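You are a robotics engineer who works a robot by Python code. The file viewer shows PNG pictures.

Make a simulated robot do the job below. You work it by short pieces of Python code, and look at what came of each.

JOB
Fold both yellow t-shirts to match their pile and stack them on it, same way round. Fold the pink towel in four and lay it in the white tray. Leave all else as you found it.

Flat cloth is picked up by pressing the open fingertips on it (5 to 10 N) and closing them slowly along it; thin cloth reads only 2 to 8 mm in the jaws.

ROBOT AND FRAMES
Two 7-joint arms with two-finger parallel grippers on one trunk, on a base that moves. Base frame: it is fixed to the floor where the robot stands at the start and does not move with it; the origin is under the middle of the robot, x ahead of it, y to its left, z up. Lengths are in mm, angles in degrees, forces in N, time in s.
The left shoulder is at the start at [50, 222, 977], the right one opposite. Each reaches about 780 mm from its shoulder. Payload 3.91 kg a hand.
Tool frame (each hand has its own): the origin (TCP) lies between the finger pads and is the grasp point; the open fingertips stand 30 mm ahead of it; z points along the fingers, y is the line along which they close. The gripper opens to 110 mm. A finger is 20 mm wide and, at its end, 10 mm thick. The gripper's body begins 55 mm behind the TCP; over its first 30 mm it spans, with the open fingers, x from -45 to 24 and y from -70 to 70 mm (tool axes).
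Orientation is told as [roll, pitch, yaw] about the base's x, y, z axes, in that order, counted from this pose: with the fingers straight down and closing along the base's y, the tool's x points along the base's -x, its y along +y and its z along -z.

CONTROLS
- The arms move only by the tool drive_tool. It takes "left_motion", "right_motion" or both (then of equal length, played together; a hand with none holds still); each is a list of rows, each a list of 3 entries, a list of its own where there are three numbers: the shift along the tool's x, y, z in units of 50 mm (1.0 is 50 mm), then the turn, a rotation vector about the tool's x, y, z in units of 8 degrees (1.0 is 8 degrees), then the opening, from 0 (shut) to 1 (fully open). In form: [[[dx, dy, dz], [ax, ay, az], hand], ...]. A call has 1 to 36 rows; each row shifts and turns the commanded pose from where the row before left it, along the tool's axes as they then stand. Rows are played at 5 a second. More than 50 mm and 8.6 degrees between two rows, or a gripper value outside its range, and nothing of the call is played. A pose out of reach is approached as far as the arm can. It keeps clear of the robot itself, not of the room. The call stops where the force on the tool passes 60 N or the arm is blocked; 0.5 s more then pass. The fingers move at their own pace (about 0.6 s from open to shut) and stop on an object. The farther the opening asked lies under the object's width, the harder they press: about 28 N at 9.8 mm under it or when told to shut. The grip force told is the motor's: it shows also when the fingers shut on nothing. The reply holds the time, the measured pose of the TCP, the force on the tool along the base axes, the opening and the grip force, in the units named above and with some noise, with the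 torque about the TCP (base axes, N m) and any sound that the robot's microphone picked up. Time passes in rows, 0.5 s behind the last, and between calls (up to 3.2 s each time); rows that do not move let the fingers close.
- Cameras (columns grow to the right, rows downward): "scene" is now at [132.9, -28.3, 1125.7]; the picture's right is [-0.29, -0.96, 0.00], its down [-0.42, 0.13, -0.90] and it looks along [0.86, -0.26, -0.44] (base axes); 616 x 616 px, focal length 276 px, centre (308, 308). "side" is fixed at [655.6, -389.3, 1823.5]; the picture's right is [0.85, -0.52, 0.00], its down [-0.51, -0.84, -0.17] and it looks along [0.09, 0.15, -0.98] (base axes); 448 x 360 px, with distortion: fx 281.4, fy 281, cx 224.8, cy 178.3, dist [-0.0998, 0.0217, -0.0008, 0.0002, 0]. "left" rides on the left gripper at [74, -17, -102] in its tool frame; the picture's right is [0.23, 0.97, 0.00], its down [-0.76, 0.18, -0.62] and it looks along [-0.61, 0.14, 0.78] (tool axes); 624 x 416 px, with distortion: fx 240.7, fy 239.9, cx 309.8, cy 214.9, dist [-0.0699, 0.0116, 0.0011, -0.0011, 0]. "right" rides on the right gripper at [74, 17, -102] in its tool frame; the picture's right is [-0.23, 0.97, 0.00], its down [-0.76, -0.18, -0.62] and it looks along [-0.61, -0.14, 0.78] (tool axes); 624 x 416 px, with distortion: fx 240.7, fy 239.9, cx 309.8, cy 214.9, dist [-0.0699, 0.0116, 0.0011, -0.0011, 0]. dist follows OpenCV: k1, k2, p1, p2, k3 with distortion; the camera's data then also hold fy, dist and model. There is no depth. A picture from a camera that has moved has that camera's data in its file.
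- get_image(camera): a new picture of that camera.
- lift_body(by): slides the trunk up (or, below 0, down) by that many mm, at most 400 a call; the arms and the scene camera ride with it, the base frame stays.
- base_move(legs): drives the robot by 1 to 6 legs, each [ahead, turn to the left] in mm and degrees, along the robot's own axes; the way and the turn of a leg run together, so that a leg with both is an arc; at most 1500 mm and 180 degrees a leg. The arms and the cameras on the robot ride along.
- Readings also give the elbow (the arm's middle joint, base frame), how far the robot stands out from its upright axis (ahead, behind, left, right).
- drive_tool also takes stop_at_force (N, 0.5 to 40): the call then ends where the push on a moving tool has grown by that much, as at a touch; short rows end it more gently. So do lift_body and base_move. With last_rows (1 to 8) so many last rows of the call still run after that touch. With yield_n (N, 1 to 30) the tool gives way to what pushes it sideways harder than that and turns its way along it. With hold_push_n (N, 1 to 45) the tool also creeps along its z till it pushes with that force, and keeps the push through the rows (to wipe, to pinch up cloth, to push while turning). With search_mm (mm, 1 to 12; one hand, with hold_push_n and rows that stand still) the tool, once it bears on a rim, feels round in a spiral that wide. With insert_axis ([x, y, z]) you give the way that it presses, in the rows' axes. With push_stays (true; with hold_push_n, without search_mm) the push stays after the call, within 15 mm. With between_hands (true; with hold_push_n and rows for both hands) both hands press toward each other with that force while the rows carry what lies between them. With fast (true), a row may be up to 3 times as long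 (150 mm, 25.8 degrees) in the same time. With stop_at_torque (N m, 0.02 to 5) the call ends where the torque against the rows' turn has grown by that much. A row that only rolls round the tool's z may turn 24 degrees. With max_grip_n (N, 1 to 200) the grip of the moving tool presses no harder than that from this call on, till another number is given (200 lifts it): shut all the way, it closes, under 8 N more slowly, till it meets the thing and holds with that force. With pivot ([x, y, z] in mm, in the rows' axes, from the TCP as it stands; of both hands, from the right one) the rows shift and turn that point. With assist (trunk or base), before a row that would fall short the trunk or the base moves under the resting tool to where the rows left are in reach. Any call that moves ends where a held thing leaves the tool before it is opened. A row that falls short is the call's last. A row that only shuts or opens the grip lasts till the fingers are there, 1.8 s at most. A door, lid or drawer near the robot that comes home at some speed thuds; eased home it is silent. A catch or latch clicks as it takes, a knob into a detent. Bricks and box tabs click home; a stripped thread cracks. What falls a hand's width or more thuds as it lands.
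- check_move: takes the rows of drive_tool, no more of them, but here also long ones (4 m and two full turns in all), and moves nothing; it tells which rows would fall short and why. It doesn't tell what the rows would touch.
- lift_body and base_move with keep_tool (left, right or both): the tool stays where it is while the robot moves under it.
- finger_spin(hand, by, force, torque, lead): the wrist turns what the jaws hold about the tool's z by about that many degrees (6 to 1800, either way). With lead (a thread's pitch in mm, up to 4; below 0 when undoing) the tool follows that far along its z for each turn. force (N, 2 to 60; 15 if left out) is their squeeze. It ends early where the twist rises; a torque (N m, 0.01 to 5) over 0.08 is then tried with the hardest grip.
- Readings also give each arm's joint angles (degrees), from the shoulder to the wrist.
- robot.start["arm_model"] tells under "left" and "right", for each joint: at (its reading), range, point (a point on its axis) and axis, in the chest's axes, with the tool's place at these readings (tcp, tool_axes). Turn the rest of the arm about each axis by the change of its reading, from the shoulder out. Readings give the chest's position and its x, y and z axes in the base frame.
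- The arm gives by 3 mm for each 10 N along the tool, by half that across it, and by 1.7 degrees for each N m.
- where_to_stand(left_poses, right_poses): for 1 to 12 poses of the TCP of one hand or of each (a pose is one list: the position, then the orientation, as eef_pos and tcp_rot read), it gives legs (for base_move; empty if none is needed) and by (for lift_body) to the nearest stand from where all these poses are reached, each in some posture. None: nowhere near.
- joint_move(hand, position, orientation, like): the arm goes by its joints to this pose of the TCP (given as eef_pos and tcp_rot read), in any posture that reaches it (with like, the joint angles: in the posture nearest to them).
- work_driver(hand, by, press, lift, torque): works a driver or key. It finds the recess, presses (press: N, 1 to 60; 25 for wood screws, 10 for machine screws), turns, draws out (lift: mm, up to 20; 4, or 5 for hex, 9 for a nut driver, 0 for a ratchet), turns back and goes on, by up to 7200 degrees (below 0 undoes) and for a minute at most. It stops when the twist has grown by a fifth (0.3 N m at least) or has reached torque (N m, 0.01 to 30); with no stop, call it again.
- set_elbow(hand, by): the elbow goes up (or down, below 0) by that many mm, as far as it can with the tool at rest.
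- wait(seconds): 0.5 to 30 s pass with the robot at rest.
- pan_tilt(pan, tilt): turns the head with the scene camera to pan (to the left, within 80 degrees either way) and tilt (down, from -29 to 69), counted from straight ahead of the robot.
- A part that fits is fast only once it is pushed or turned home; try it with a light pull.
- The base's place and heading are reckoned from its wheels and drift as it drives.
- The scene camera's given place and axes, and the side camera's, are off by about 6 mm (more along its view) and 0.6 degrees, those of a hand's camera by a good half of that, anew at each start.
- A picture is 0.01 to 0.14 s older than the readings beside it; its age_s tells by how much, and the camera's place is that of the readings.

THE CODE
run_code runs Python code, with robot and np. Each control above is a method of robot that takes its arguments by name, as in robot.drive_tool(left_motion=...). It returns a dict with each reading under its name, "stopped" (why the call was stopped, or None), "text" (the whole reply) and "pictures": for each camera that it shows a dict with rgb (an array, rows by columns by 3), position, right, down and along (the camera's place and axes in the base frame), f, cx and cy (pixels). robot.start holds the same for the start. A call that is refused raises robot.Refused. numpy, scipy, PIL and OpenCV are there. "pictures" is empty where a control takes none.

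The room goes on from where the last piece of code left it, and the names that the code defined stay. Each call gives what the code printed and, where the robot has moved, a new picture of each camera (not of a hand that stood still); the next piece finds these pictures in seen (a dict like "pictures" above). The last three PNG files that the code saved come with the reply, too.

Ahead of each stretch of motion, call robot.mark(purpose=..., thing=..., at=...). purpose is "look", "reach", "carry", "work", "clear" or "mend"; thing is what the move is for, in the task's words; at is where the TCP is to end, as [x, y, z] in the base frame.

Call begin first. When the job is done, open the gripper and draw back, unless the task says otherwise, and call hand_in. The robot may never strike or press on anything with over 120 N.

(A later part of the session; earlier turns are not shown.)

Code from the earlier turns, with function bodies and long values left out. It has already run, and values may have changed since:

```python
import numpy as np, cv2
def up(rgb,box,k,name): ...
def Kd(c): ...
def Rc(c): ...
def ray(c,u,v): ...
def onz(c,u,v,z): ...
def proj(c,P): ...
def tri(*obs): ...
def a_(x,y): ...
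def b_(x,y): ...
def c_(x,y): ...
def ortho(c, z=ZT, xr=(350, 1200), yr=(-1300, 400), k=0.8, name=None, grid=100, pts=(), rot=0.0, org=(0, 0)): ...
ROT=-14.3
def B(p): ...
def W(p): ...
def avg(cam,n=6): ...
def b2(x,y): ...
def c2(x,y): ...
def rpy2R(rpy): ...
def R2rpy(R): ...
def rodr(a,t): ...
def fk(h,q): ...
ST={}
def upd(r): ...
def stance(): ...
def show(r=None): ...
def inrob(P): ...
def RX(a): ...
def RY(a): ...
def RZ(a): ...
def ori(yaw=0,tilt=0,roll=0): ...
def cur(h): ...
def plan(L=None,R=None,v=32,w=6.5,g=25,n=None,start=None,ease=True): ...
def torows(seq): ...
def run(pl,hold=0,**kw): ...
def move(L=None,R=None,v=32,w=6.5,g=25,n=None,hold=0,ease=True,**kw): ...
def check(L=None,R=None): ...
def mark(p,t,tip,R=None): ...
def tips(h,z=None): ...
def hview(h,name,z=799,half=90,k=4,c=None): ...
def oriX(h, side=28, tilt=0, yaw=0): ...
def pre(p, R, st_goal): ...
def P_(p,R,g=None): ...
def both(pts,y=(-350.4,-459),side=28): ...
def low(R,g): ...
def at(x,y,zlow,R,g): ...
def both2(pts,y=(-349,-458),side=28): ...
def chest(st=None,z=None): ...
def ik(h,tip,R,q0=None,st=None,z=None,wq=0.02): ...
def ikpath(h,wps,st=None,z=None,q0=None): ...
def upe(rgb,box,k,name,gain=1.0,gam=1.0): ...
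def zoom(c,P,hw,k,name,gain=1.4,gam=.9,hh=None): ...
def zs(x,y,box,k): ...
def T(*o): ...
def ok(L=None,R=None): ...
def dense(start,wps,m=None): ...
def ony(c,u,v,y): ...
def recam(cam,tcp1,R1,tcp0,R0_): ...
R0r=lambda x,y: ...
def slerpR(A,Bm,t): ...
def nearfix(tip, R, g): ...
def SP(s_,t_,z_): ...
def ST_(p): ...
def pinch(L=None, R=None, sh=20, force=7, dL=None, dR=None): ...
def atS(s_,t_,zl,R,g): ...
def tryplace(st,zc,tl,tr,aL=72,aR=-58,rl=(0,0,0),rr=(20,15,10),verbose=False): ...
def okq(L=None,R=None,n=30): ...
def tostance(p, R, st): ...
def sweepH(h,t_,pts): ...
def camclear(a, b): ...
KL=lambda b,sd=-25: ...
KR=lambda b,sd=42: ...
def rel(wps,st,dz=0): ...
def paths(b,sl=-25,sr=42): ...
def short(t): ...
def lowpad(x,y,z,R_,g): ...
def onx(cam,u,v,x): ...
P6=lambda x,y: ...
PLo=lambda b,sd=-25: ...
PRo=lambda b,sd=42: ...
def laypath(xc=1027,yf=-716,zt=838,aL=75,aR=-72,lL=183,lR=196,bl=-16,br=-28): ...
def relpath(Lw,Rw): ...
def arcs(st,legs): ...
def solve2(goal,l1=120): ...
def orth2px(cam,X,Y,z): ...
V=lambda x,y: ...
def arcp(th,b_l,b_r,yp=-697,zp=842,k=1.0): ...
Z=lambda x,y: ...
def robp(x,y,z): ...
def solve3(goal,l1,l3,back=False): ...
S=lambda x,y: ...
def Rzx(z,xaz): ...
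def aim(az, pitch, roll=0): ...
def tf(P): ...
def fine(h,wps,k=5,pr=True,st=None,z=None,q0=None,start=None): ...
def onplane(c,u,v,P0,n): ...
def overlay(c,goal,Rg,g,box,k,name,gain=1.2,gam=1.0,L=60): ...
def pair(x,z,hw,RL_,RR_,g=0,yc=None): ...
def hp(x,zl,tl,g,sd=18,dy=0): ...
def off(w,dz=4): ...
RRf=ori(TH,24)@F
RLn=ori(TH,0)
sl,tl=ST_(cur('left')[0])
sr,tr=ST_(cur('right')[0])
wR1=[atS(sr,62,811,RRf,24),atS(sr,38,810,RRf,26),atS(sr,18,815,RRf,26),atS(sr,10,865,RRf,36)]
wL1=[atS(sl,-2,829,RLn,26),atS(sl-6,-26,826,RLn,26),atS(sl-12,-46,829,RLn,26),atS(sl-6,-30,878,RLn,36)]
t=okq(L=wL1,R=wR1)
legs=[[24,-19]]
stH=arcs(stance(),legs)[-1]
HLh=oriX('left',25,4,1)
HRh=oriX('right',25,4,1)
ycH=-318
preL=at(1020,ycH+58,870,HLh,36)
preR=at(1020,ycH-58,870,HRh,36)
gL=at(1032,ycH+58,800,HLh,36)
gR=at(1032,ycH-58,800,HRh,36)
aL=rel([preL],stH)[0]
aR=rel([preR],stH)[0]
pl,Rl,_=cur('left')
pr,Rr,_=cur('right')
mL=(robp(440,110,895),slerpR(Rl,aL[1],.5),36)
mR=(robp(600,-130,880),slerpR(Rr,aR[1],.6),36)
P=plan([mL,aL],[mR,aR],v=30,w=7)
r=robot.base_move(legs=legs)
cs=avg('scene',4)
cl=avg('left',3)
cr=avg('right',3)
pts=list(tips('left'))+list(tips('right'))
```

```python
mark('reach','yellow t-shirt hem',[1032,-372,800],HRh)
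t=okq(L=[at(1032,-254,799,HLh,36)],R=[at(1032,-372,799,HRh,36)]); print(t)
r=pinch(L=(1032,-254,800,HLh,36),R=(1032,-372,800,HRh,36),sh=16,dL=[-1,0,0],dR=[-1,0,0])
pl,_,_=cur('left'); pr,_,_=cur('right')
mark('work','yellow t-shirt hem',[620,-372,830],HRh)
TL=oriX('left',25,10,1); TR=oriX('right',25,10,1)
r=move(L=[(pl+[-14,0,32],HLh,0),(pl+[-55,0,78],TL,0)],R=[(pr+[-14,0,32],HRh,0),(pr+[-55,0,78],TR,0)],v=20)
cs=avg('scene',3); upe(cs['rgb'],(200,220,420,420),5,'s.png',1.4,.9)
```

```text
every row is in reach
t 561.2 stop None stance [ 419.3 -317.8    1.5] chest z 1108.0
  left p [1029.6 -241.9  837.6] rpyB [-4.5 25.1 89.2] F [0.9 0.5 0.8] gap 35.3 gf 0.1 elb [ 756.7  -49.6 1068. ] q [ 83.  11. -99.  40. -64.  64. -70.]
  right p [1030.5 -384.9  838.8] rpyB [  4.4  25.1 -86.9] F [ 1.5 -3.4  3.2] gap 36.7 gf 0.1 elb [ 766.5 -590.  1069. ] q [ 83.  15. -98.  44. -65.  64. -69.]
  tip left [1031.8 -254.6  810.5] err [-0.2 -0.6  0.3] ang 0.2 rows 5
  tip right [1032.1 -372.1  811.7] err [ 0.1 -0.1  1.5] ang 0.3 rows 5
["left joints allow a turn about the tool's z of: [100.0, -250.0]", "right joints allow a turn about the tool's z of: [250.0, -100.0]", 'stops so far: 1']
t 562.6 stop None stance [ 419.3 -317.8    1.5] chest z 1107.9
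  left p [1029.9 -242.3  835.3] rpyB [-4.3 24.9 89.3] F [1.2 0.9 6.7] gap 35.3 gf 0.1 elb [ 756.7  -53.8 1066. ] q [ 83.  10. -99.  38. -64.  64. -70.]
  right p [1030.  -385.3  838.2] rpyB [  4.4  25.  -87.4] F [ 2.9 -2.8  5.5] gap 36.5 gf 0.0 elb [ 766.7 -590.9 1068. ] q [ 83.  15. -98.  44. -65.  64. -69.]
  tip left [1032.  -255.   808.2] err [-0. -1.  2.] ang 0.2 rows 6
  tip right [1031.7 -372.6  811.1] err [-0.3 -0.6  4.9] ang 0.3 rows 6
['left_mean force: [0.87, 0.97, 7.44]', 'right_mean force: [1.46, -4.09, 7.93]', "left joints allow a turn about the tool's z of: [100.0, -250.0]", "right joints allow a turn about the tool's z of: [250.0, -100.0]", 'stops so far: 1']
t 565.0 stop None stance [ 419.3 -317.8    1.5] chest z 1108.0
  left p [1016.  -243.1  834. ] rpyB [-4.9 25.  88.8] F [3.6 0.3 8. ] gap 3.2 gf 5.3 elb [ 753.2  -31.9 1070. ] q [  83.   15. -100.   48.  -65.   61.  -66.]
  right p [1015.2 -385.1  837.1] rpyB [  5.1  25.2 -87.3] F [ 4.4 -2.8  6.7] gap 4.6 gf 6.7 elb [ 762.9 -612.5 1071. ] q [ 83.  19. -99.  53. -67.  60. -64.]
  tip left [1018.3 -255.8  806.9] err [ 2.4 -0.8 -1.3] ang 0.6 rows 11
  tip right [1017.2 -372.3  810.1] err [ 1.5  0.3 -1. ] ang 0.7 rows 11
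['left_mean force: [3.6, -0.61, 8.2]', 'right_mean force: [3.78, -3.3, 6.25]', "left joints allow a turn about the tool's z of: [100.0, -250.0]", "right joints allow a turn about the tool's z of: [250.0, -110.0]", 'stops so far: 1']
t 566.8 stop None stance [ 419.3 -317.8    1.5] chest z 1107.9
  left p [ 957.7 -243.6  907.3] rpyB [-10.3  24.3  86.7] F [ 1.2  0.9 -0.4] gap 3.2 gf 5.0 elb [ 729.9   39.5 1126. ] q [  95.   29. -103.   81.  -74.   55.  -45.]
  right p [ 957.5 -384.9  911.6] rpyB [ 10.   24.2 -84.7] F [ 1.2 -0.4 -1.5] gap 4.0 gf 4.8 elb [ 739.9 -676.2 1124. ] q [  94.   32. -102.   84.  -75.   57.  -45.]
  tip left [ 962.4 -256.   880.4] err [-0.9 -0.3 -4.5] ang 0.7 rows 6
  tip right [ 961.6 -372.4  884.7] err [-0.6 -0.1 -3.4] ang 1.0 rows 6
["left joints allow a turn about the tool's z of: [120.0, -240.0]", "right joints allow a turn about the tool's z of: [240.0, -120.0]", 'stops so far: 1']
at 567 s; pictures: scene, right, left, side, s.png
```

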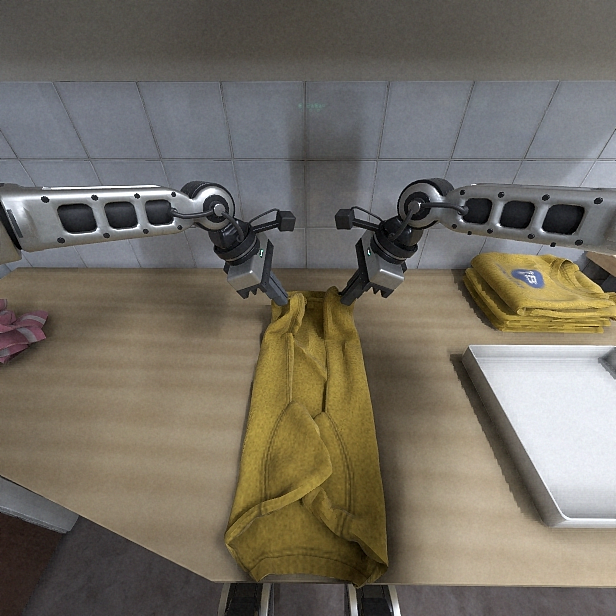

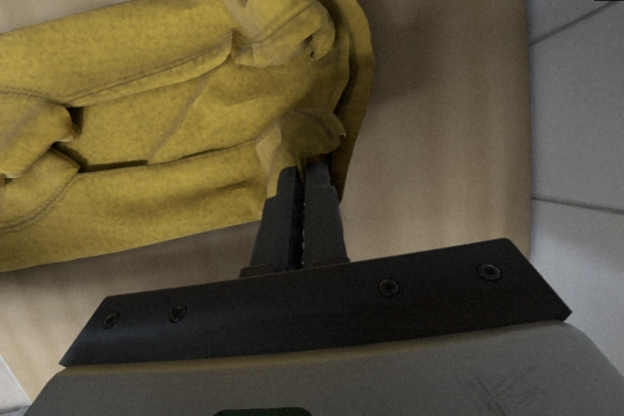

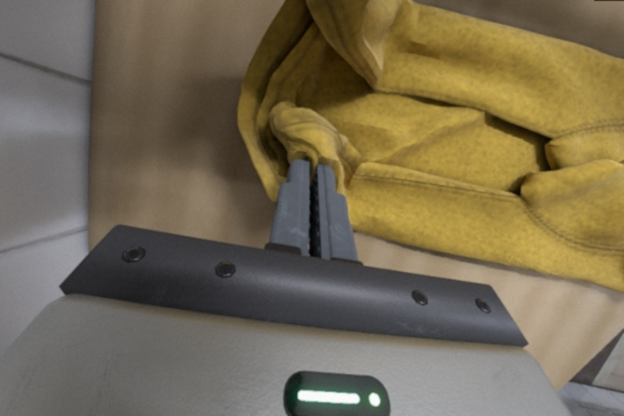

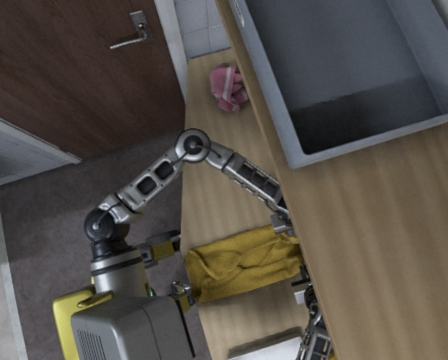

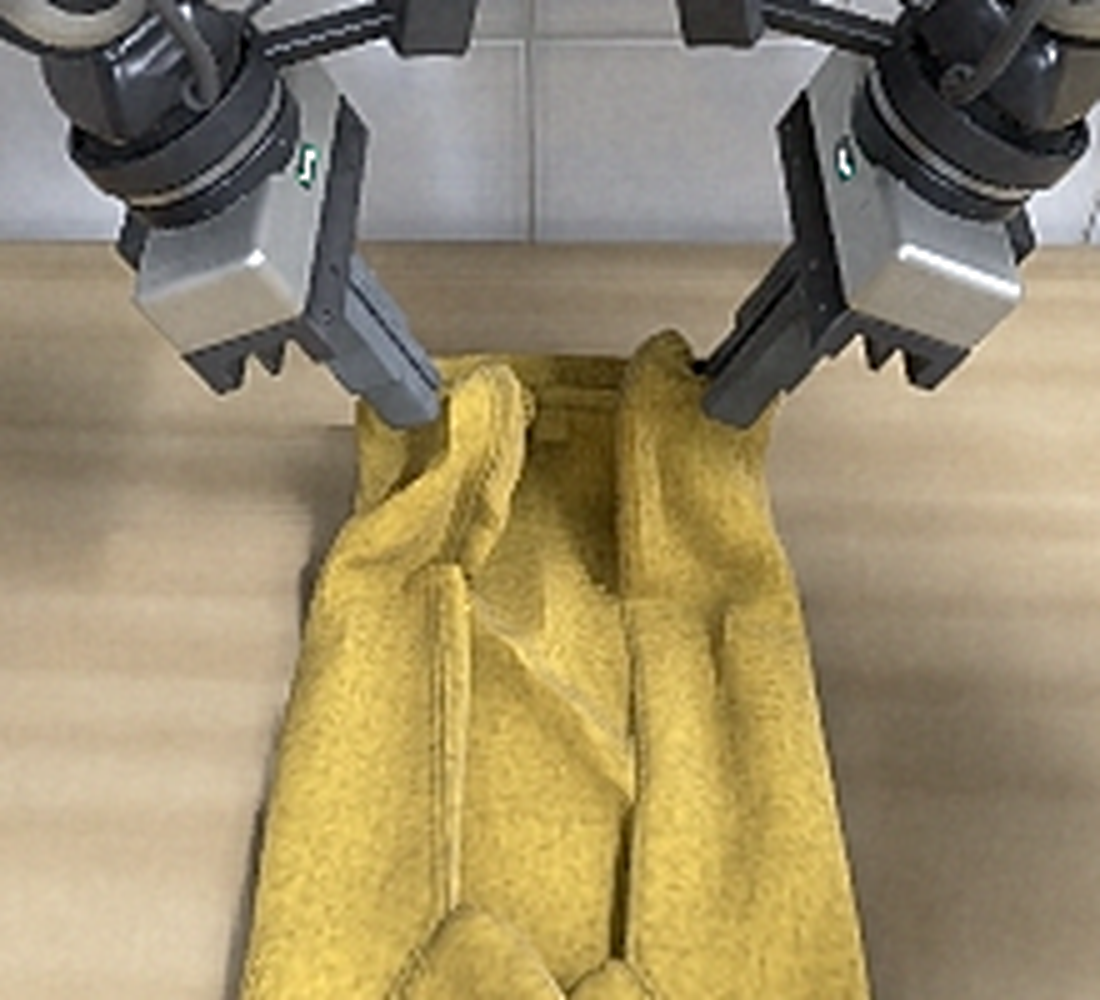

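```python
NL=oriX('left',24,-6,1); NR=oriX('right',24,-6,1)
mark('mend','yellow t-shirt hem',[1000,-372,830],NR)
wL=[([990,-253,850],HLh,0),([1003,-251,822],HLh,0)]; wR=[([990,-374,850],HRh,0),([1003,-376,824],HRh,0)]
r=move(L=wL,R=wR,v=18)
wL=[([1003,-251,824],HLh,40),([1002,-251,868],NL,46)]; wR=[([1003,-376,826],HRh,40),([1002,-376,868],NR,46)]
print(okq(L=wL,R=wR),camclear(wL[-1],wR[-1]))
r=move(L=wL,R=wR,v=16,g=14)
cl=avg('left',3); cr=avg('right',3); cs=avg('scene',3)
pts=list(tips('left'))+list(tips('right'))
ortho(cl,z=806,xr=(920,1100),yr=(-440,-180),k=4,name='l.png',rot=ROT,grid=20,pts=pts)
ortho(cr,z=806,xr=(920,1100),yr=(-440,-180),k=4,name='r.png',rot=ROT,grid=20,pts=pts)
upe(cs['rgb'],(230,250,400,400),6,'s.png',1.4,.9)
```

```text
t 568.6 stop None stance [ 419.3 -317.8    1.5] chest z 1107.9
  left p [1000.7 -238.3  848.9] rpyB [-4.7 25.1 88.9] F [ 0.3  0.9 -0.5] gap 3.2 gf 5.3 elb [ 747.8   -6.5 1081. ] q [  85.   20. -100.   57.  -67.   60.  -61.]
  right p [1001.  -387.6  850.7] rpyB [  5.   24.8 -86.5] F [-0.2 -2.5  1.2] gap 4.0 gf 5.0 elb [ 758.4 -631.2 1081. ] q [ 85.  23. -99.  61. -69.  60. -60.]
  tip left [1002.9 -251.   821.8] err [-0.1 -0.  -0.2] ang 0.3 rows 6
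  tip right [1002.9 -374.9  823.6] err [-0.1  1.1 -0.4] ang 0.7 rows 6
["left joints allow a turn about the tool's z of: [110.0, -250.0]", "right joints allow a turn about the tool's z of: [250.0, -110.0]", 'stops so far: 1']
every row is in reach 47.1
t 570.5 stop None stance [ 419.3 -317.8    1.5] chest z 1107.9
  left p [1005.1 -238.8  896.5] rpyB [ 6.9 23.8 93.8] F [ 2.   0.7 -1.2] gap 45.0 gf 0.0 elb [ 758.4  -48.3 1098. ] q [ 88.  11. -97.  40. -61.  78. -64.]
  right p [1005.5 -389.   895.9] rpyB [ -6.8  24.2 -92. ] F [ 0.5 -2.4 -3.3] gap 45.4 gf 0.1 elb [ 768.  -595.8 1097. ] q [ 88.  16. -96.  45. -62.  78. -63.]
  tip left [1002.3 -251.1  869.3] err [ 0.3 -0.1  1.3] ang 0.3 rows 7
  tip right [1002.4 -376.7  868.7] err [ 0.4 -0.7  0.7] ang 0.5 rows 7
["left joints allow a turn about the tool's z of: [110.0, -250.0]", "right joints allow a turn about the tool's z of: [250.0, -110.0]", 'stops so far: 1']
at 570 s; pictures: scene, right, left, side, l.png, r.png, s.png
```

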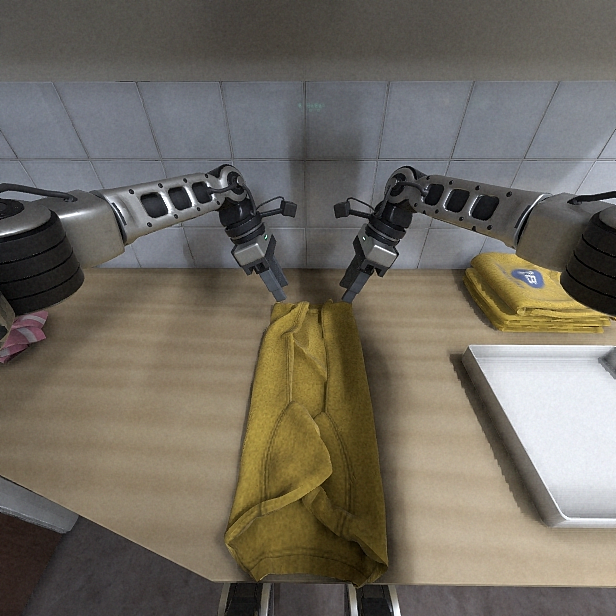

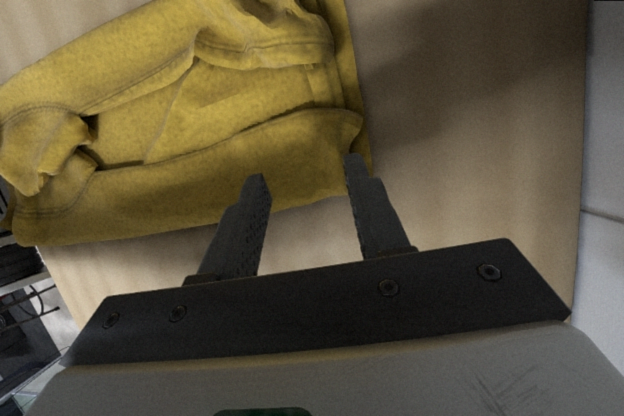

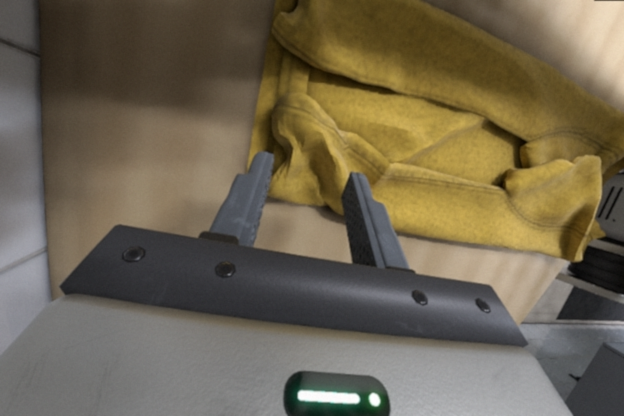

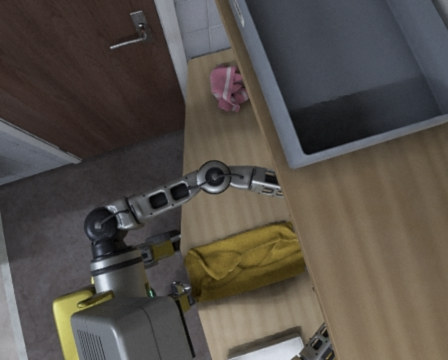

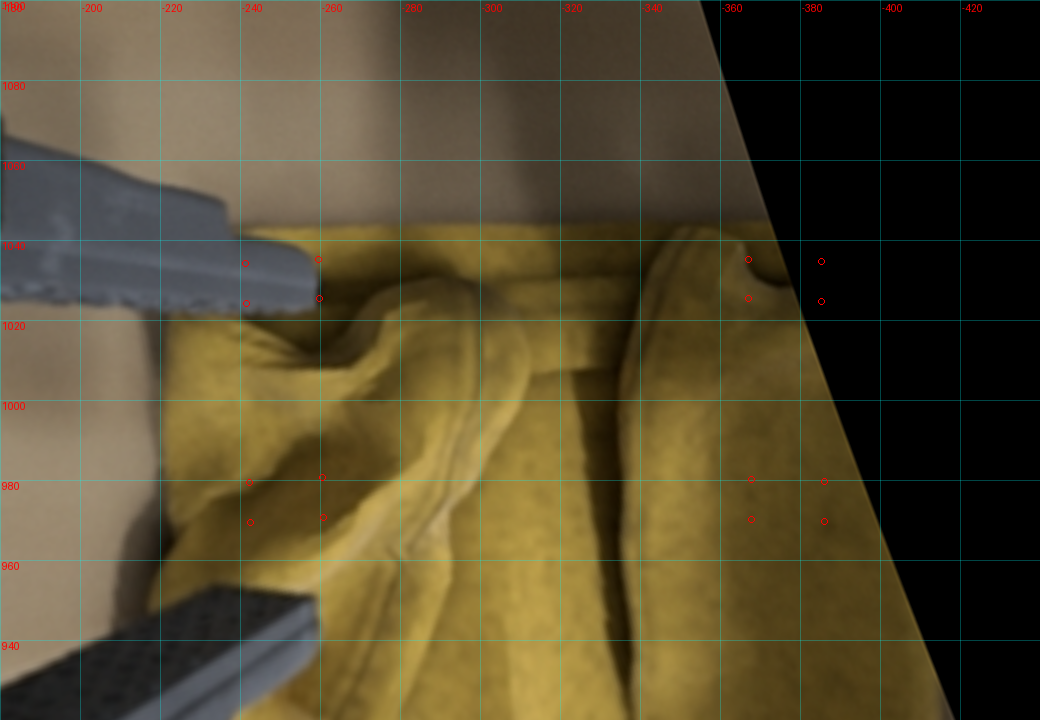

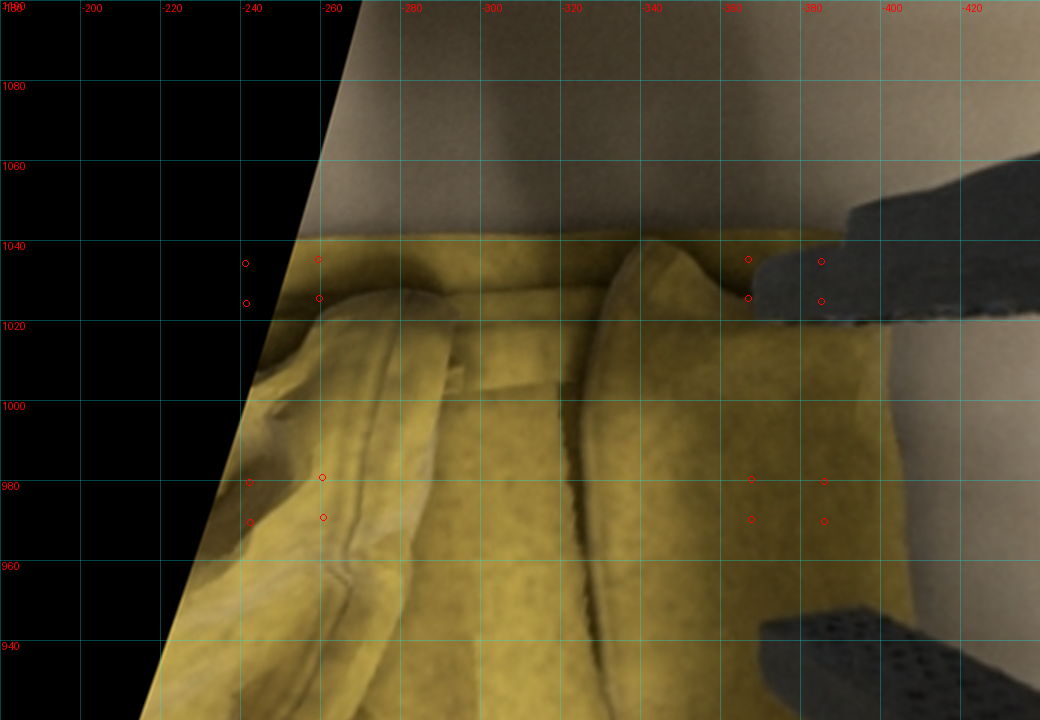

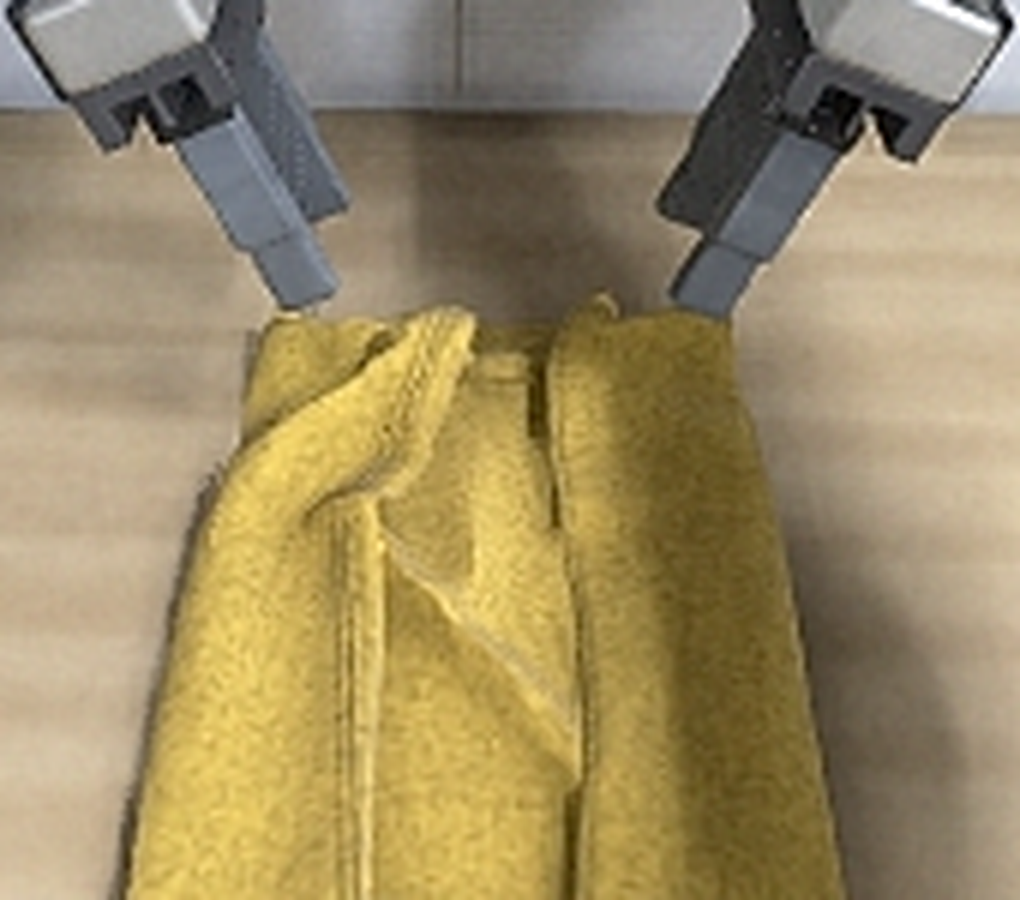

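```python
for tl_,sd,x in ((-4.5,24,1026),(-4.5,20,1026),(-3.5,24,1024),(-3,22,1022)):
    a=at(x,-250,799,oriX('left',sd,tl_,1),46); b=at(x,-378,799,oriX('right',sd,tl_,1),46)
    print(tl_,sd,x,camclear(a,b),short(okq(L=[a],R=[b],n=4)))
    for z in (1108,1020):
        print('   ',z,[ (np.round(v[0][3]),round(v[1],1)) for v in (ik('left',a[0],a[1],z=z),ik('right',b[0],b[1],z=z))])
print([ (k,ST[k]) for k in ST if 'stand' in k or 'out' in k])
```

```text
-4.5 24 1026 50.1 every row is in reach
    1108 [(np.float64(8.0), np.float64(1.1)), (np.float64(23.0), np.float64(0.0))]
    1020 [(np.float64(25.0), np.float64(0.0)), (np.float64(33.0), np.float64(0.0))]
-4.5 20 1026 27.0 left hand would fall short: row 4 (row 4: joint 4 at its end (1 is at the shoulder); short by 4.0 mm and 0.0 degrees
    1108 [(np.float64(8.0), np.float64(1.8)), (np.float64(21.0), np.float64(0.0))]
    1020 [(np.float64(21.0), np.float64(0.0)), (np.float64(31.0), np.float64(0.0))]
-3.5 24 1024 50.1 every row is in reach
    1108 [(np.float64(19.0), np.float64(0.0)), (np.float64(30.0), np.float64(0.0))]
    1020 [(np.float64(31.0), np.float64(0.0)), (np.float64(38.0), np.float64(0.0))]
-3 22 1022 38.5 every row is in reach
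    1108 [(np.float64(24.0), np.float64(0.0)), (np.float64(33.0), np.float64(0.0))]
    1020 [(np.float64(33.0), np.float64(0.0)), (np.float64(40.0), np.float64(0.0))]
[('stands out', [660.0, 290.0, 330.0, 350.0]), ("left joints allow a turn about the tool's z of", [110.0, -250.0]), ("right joints allow a turn about the tool's z of", [250.0, -110.0]), ('left hand out of reach, approached as far as the arm can', 'row 7 (row 7: joint 4 at its end (1 is at the shoulder); short by 5.0 mm and 2.0 degrees)')]
at 570 s; pictures: scene, side
```

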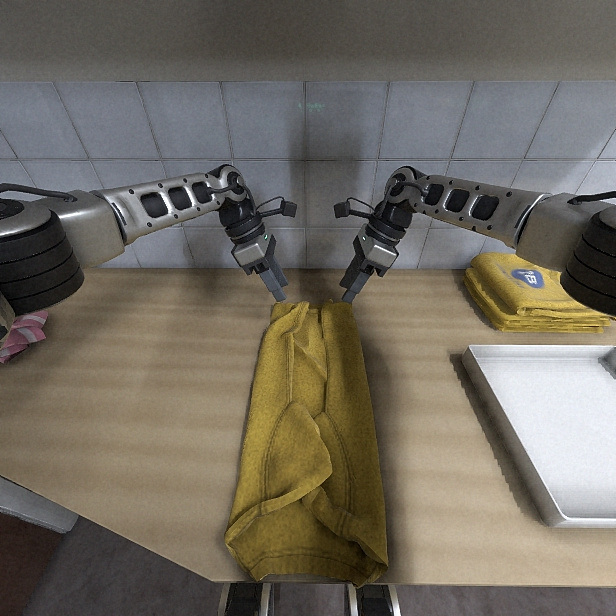

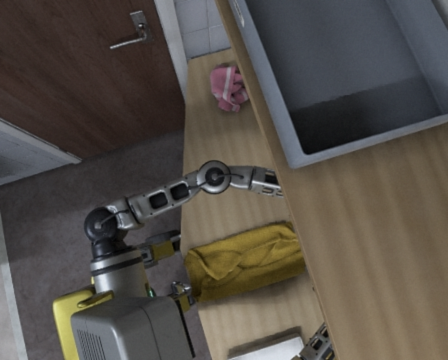

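```python
NL=oriX('left',24,-3.7,1); NR=oriX('right',24,-3.7,1)
mark('mend','yellow t-shirt hem',[1022,-378,800],NR)
r=move(L=[at(1022,-250,835,NL,52)],R=[at(1022,-378,835,NR,52)],v=22)
r=pinch(L=(1022,-250,799,NL,52),R=(1022,-378,799,NR,52),sh=22,force=9,dL=[-1,0,0],dR=[-1,0,0])
pl,_,_=cur('left'); pr,_,_=cur('right')
mark('work','yellow t-shirt hem',[620,-378,830],HRh)
r=move(L=[(pl+[-12,0,32],HLh,0),(pl+[-45,0,72],TL,0)],R=[(pr+[-12,0,32],HRh,0),(pr+[-45,0,72],TR,0)],v=20)
cs=avg('scene',3); upe(cs['rgb'],(200,220,420,420),5,'s.png',1.4,.9)
```

```text
t 571.6 stop None stance [ 419.3 -317.8    1.5] chest z 1107.9
  left p [1022.7 -237.6  867.2] rpyB [ 3.6 24.1 92.4] F [-0.7  2.1  0.3] gap 53.0 gf 0.1 elb [ 760.4  -68.3 1080. ] q [ 85.   8. -97.  32. -62.  76. -71.]
  right p [1023.4 -390.2  867.7] rpyB [ -4.   23.8 -90.8] F [-0.8 -1.8 -0.3] gap 50.4 gf 0.0 elb [ 770.8 -574.4 1081. ] q [ 85.  12. -96.  36. -63.  76. -69.]
  tip left [1021.3 -249.9  839.9] err [-0.7  0.1 -1.5] ang 0.4 rows 3
  tip right [1021.5 -378.1  840.3] err [-0.5 -0.1 -1.1] ang 0.2 rows 3
["left joints allow a turn about the tool's z of: [100.0, -250.0]", "right joints allow a turn about the tool's z of: [250.0, -100.0]", 'stops so far: 1']
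t 572.7 stop None stance [ 419.3 -317.8    1.5] chest z 1107.9
  left p [1023.8 -237.1  837.2] rpyB [ 4.1 24.1 92.7] F [1.  0.7 1.5] gap 53.0 gf 0.0 elb [ 759.1  -87.2 1062. ] q [ 82.   4. -97.  24. -62.  76. -75.]
  right p [1024.4 -390.4  837.3] rpyB [ -4.1  23.9 -90.4] F [-0.1 -0.5  0.3] gap 50.4 gf 0.0 elb [ 769.5 -561.3 1064. ] q [ 82.   9. -96.  31. -63.  75. -73.]
  tip left [1022.2 -249.4  809.9] err [0.2 0.6 0.5] ang 0.2 rows 3
  tip right [1022.3 -378.2  809.9] err [ 0.3 -0.2  0.6] ang 0.3 rows 3
["left joints allow a turn about the tool's z of: [90.0, -250.0]", "right joints allow a turn about the tool's z of: [250.0, -100.0]", 'stops so far: 1']
t 574.6 stop None stance [ 419.3 -317.8    1.5] chest z 1108.0
  left p [1022.5 -239.7  833.7] rpyB [ 4.1 23.7 92.6] F [2.3 1.9 7.6] gap 52.8 gf 0.0 elb [ 758.6  -93.5 1060. ] q [ 81.   3. -97.  22. -62.  76. -76.]
  right p [1023.7 -388.4  833.6] rpyB [ -3.9  24.2 -90.7] F [-1.6 -3.4  9.2] gap 52.4 gf 0.1 elb [ 769.  -559.4 1061. ] q [ 81.   9. -96.  30. -63.  74. -73.]
  tip left [1020.9 -251.8  806.3] err [-1.1 -1.8  0.9] ang 0.3 rows 6
  tip right [1021.9 -376.1  806.3] err [-0.1  1.9  0.9] ang 0.3 rows 6
['left_mean force: [2.19, 1.31, 7.46]', 'right_mean force: [-0.73, -3.7, 9.17]', "left joints allow a turn about the tool's z of: [90.0, -250.0]", "right joints allow a turn about the tool's z of: [250.0, -100.0]", 'stops so far: 1']
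t 577.1 stop None stance [ 419.3 -317.8    1.5] chest z 1108.0
  left p [1002.3 -240.5  835. ] rpyB [ 3.8 24.  92.9] F [2.9 0.8 9.2] gap 8.0 gf 2.7 elb [ 755.5  -44.8 1067. ] q [ 82.  12. -98.  42. -64.  70. -66.]
  right p [1003.4 -386.7  834.5] rpyB [ -3.9  24.3 -90.9] F [ 4.7 -1.3  8.6] gap 6.8 gf 22.8 elb [ 765.8 -595.3 1065. ] q [ 82.  16. -97.  46. -65.  70. -65.]
  tip left [1000.9 -252.8  807.7] err [ 2.  -1.   1.4] ang 0.6 rows 11
  tip right [1001.6 -374.4  807.2] err [1.7 1.7 0.9] ang 0.2 rows 11
['left_mean force: [3.15, -0.65, 8.67]', 'right_mean force: [3.93, -2.31, 7.97]', "left joints allow a turn about the tool's z of: [100.0, -250.0]", "right joints allow a turn about the tool's z of: [250.0, -100.0]", 'stops so far: 1']
t 578.7 stop None stance [ 419.3 -317.8    1.5] chest z 1107.9
  left p [ 950.1 -240.   900.4] rpyB [-10.3  24.3  86.7] F [ 1.9  0.5 -1.9] gap 4.6 gf 25.2 elb [ 725.9   46.8 1119. ] q [  93.   31. -102.   84.  -76.   55.  -44.]
  right p [ 950.4 -388.   900. ] rpyB [ 10.6  24.2 -84.2] F [ 0.5 -1.3 -1.4] gap 6.3 gf 20.6 elb [ 736.6 -683.2 1114. ] q [  92.   34. -100.   86.  -78.   56.  -44.]
  tip left [ 954.8 -252.4  873.5] err [-1.1  0.4 -6.2] ang 0.7 rows 6
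  tip right [ 954.6 -375.4  873.1] err [-1.9 -1.  -6.1] ang 0.6 rows 6
["left joints allow a turn about the tool's z of: [130.0, -240.0]", "right joints allow a turn about the tool's z of: [240.0, -130.0]", 'stops so far: 1']
at 579 s; pictures: scene, right, left, side, s.png
```

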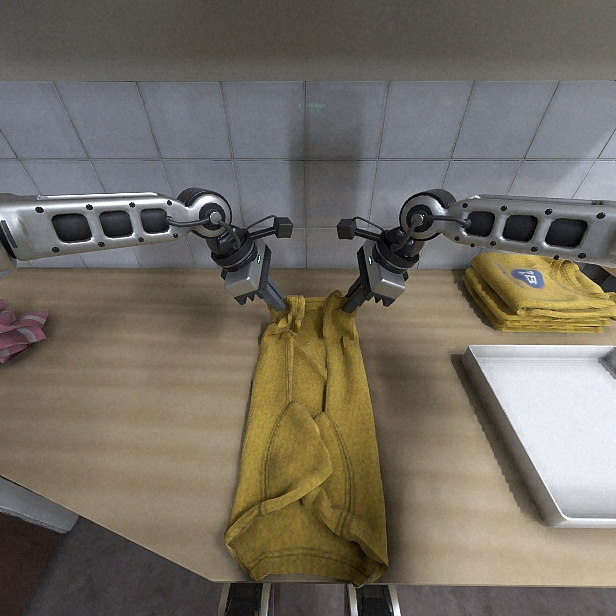

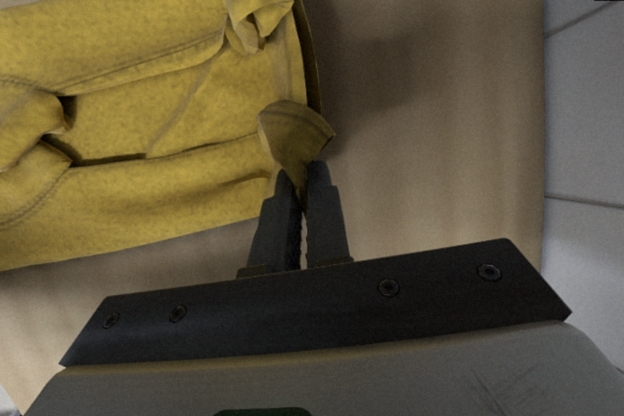

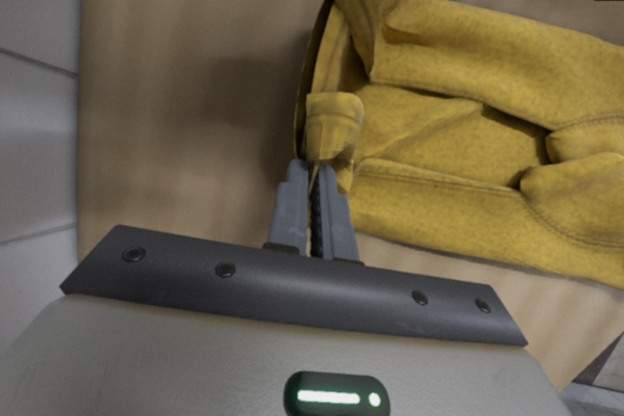

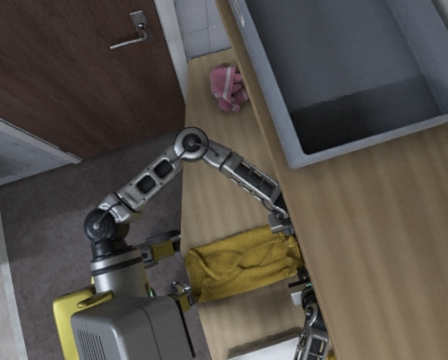

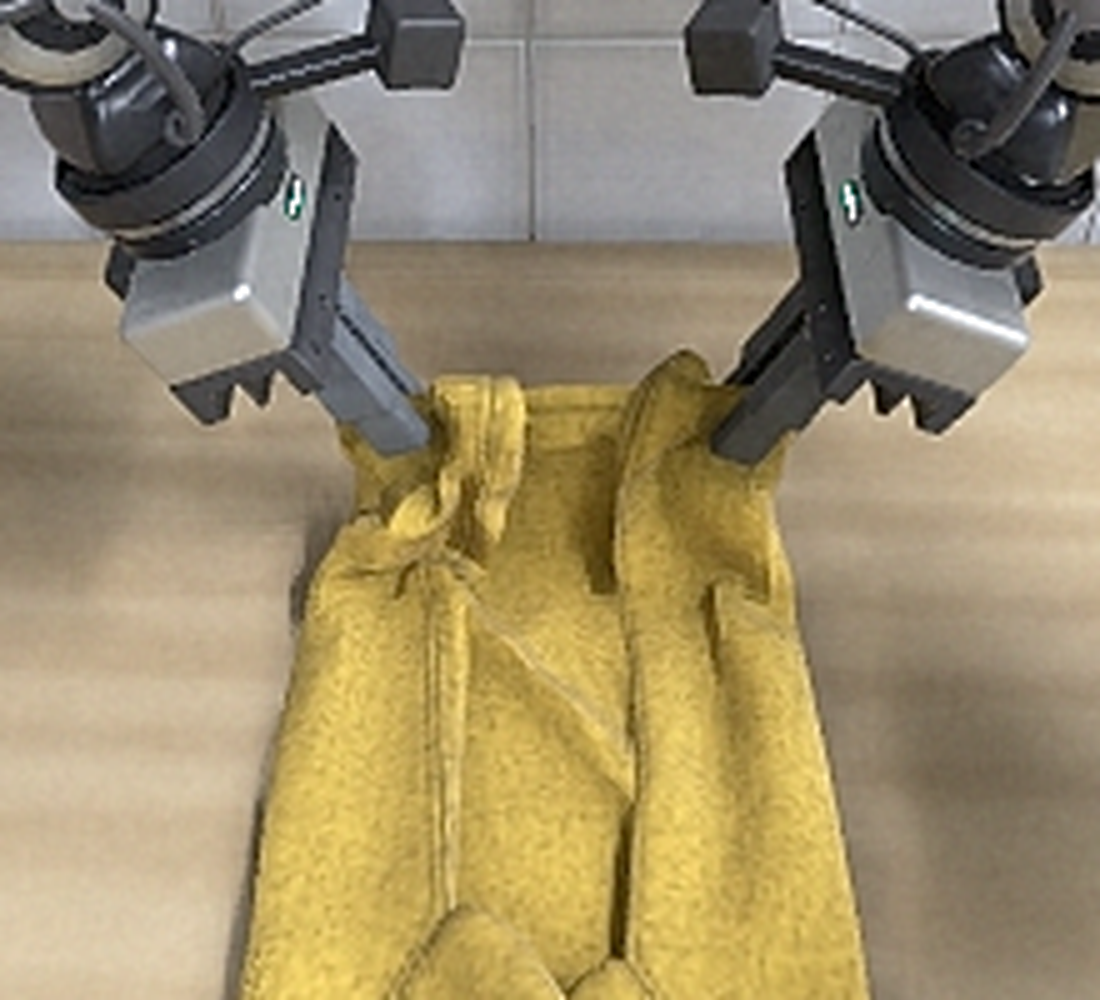

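```python
r=robot.base_move(legs=[[-265,0]]); upd(r); show(r)
cs=avg('scene',3)
ortho(cs,z=812,xr=(500,1000),yr=(-560,-60),k=2,name='o.png',rot=ROT,grid=50)
print(cur('left')[0],cur('right')[0])
```

```text
t 580.9 stop None stance [ 154.5 -328.4    1.2] chest z 1107.9
  left p [ 687.6 -250.2  900.7] rpyB [-10.5  24.3  86.3] F [ 1.4  0.9 -0.9] gap 4.6 gf 24.9 elb [ 465.   38. 1119.] q [  93.   31. -102.   84.  -76.   55.  -44.]
  right p [ 687.  -398.3  899.9] rpyB [ 10.5  24.2 -84.4] F [-1.  -2.1 -0.3] gap 6.3 gf 21.1 elb [ 471.5 -692.  1114. ] q [  92.   34. -100.   86.  -78.   56.  -44.]
[ 692.3 -262.7  873.8] [ 691.2 -385.7  873. ]
at 581 s; pictures: scene, right, left, side, o.png
```

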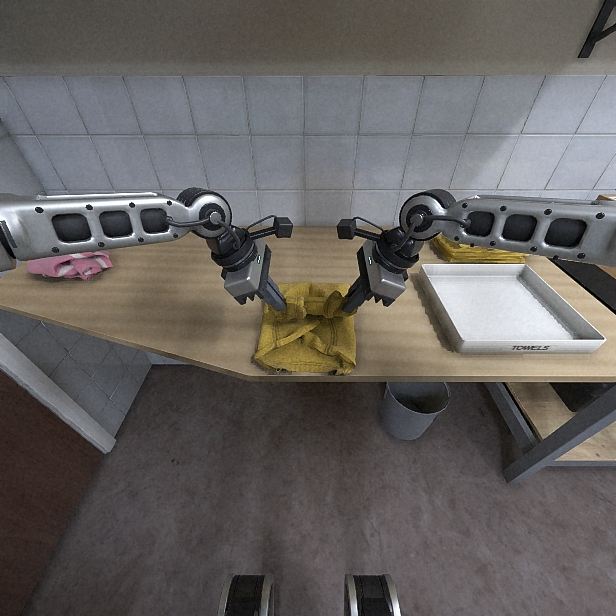

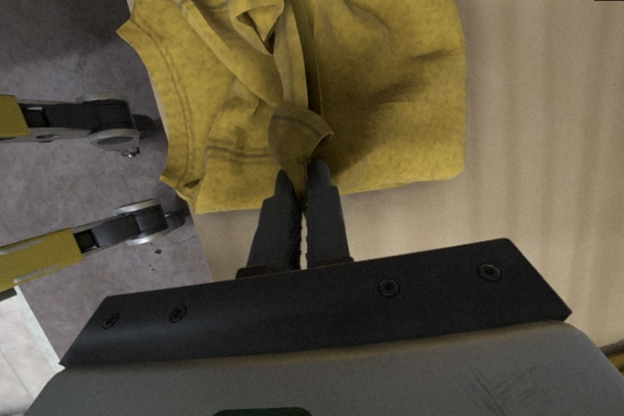

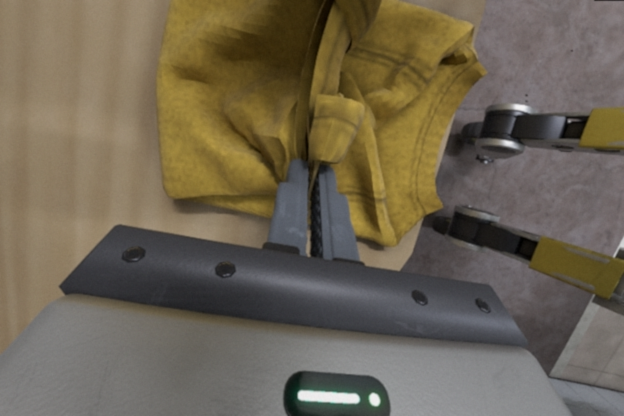

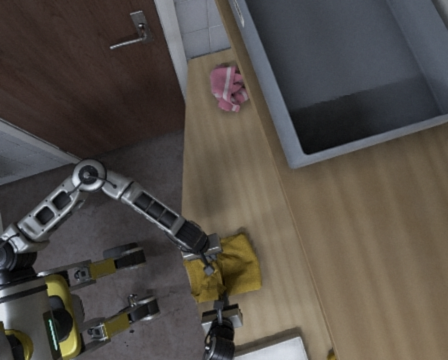

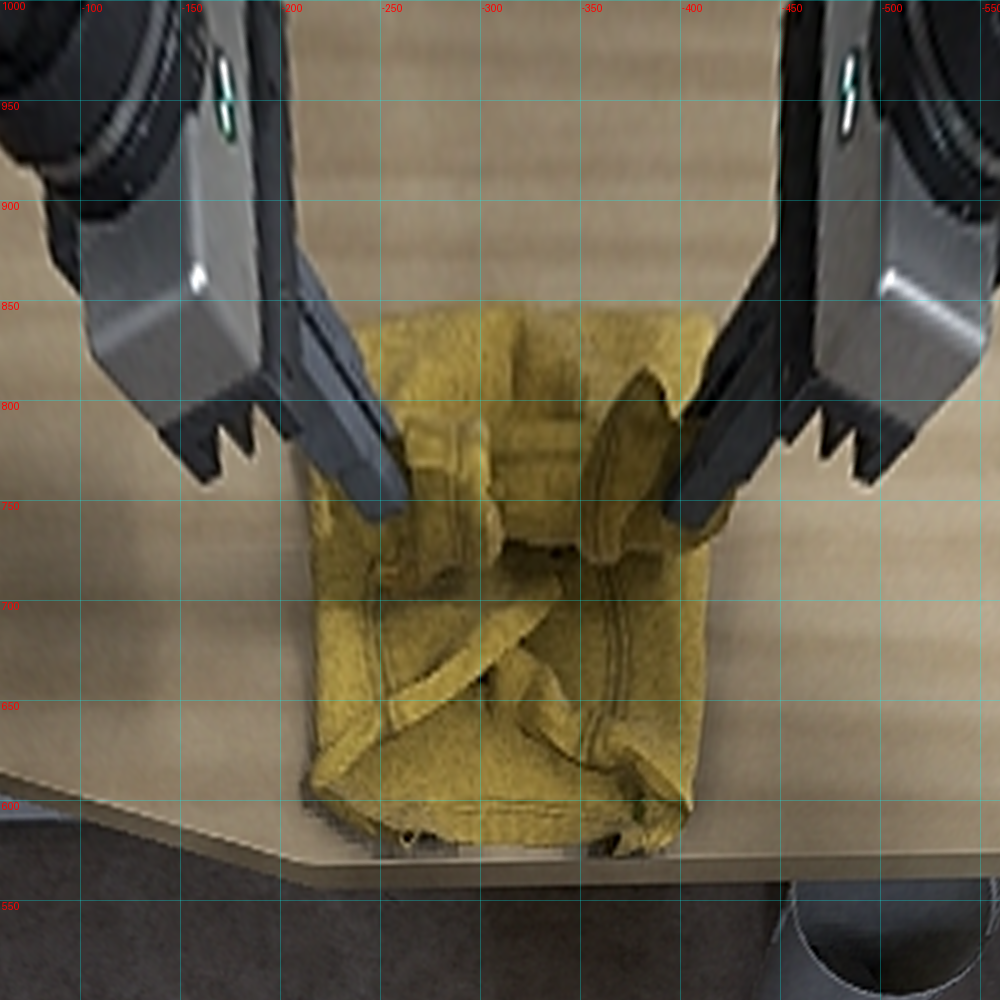

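```python
yl,yr=-252,-374
def hq(x,z,tl,g=0,sd=25): return ([x,yl,z],oriX('left',sd,tl),g),([x,yr,z],oriX('right',sd,tl),g)
def hz(x,zl,tl,g,sd=25): return at(x,yl,zl,oriX('left',sd,tl),g),at(x,yr,zl,oriX('right',sd,tl),g)
ws=[hq(668,860,26),hq(648,835,40)]
ws2=[hz(640,824,40,22),hz(612,822,36,22),hz(584,818,30,22),hz(560,822,28,22)]
print(camclear(*ws[-1]),short(okq(L=[w[0] for w in ws+ws2],R=[w[1] for w in ws+ws2])))
r=move(L=[w[0] for w in ws],R=[w[1] for w in ws],v=16,w=5)
cl=avg('left',3); cr=avg('right',3); cd=avg('side',4)
ortho(cd,z=815,xr=(500,900),yr=(-520,-100),k=2,name='d.png',rot=ROT,grid=50)
ortho(cr,z=812,xr=(540,880),yr=(-460,-180),k=3,name='r.png',rot=ROT,grid=20)
ortho(cl,z=812,xr=(540,880),yr=(-460,-180),k=3,name='l.png',rot=ROT,grid=20)
```

```text
49.9 every row is in reach
t 583.7 stop None stance [ 154.6 -325.     1.4] chest z 1108.7
  left p [ 630.6 -239.2  856.1] rpyB [-42.9  19.1  73.4] F [1.9 0.3 0.1] gap 4.4 gf 24.6 elb [ 419.9   97.7 1076. ] q [  83.   45. -107.  116. -145.   41.   -2.]
  right p [ 631.2 -386.7  856.7] rpyB [ 43.   19.  -73.1] F [-1.1 -2.   1.5] gap 6.1 gf 20.4 elb [ 443.3 -731.2 1076. ] q [  83.   43. -107.  117. -148.   44.    3.]
  tip left [ 648.1 -252.   835.3] err [0.1 0.  0.3] ang 0.3 rows 8
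  tip right [ 648.7 -373.9  836. ] err [0.7 0.1 1. ] ang 0.3 rows 8
["left joints allow a turn about the tool's z of: [210.0, -250.0]", "right joints allow a turn about the tool's z of: [250.0, -210.0]", 'stops so far: 1']
at 584 s; pictures: scene, right, left, side, d.png, r.png, l.png
```

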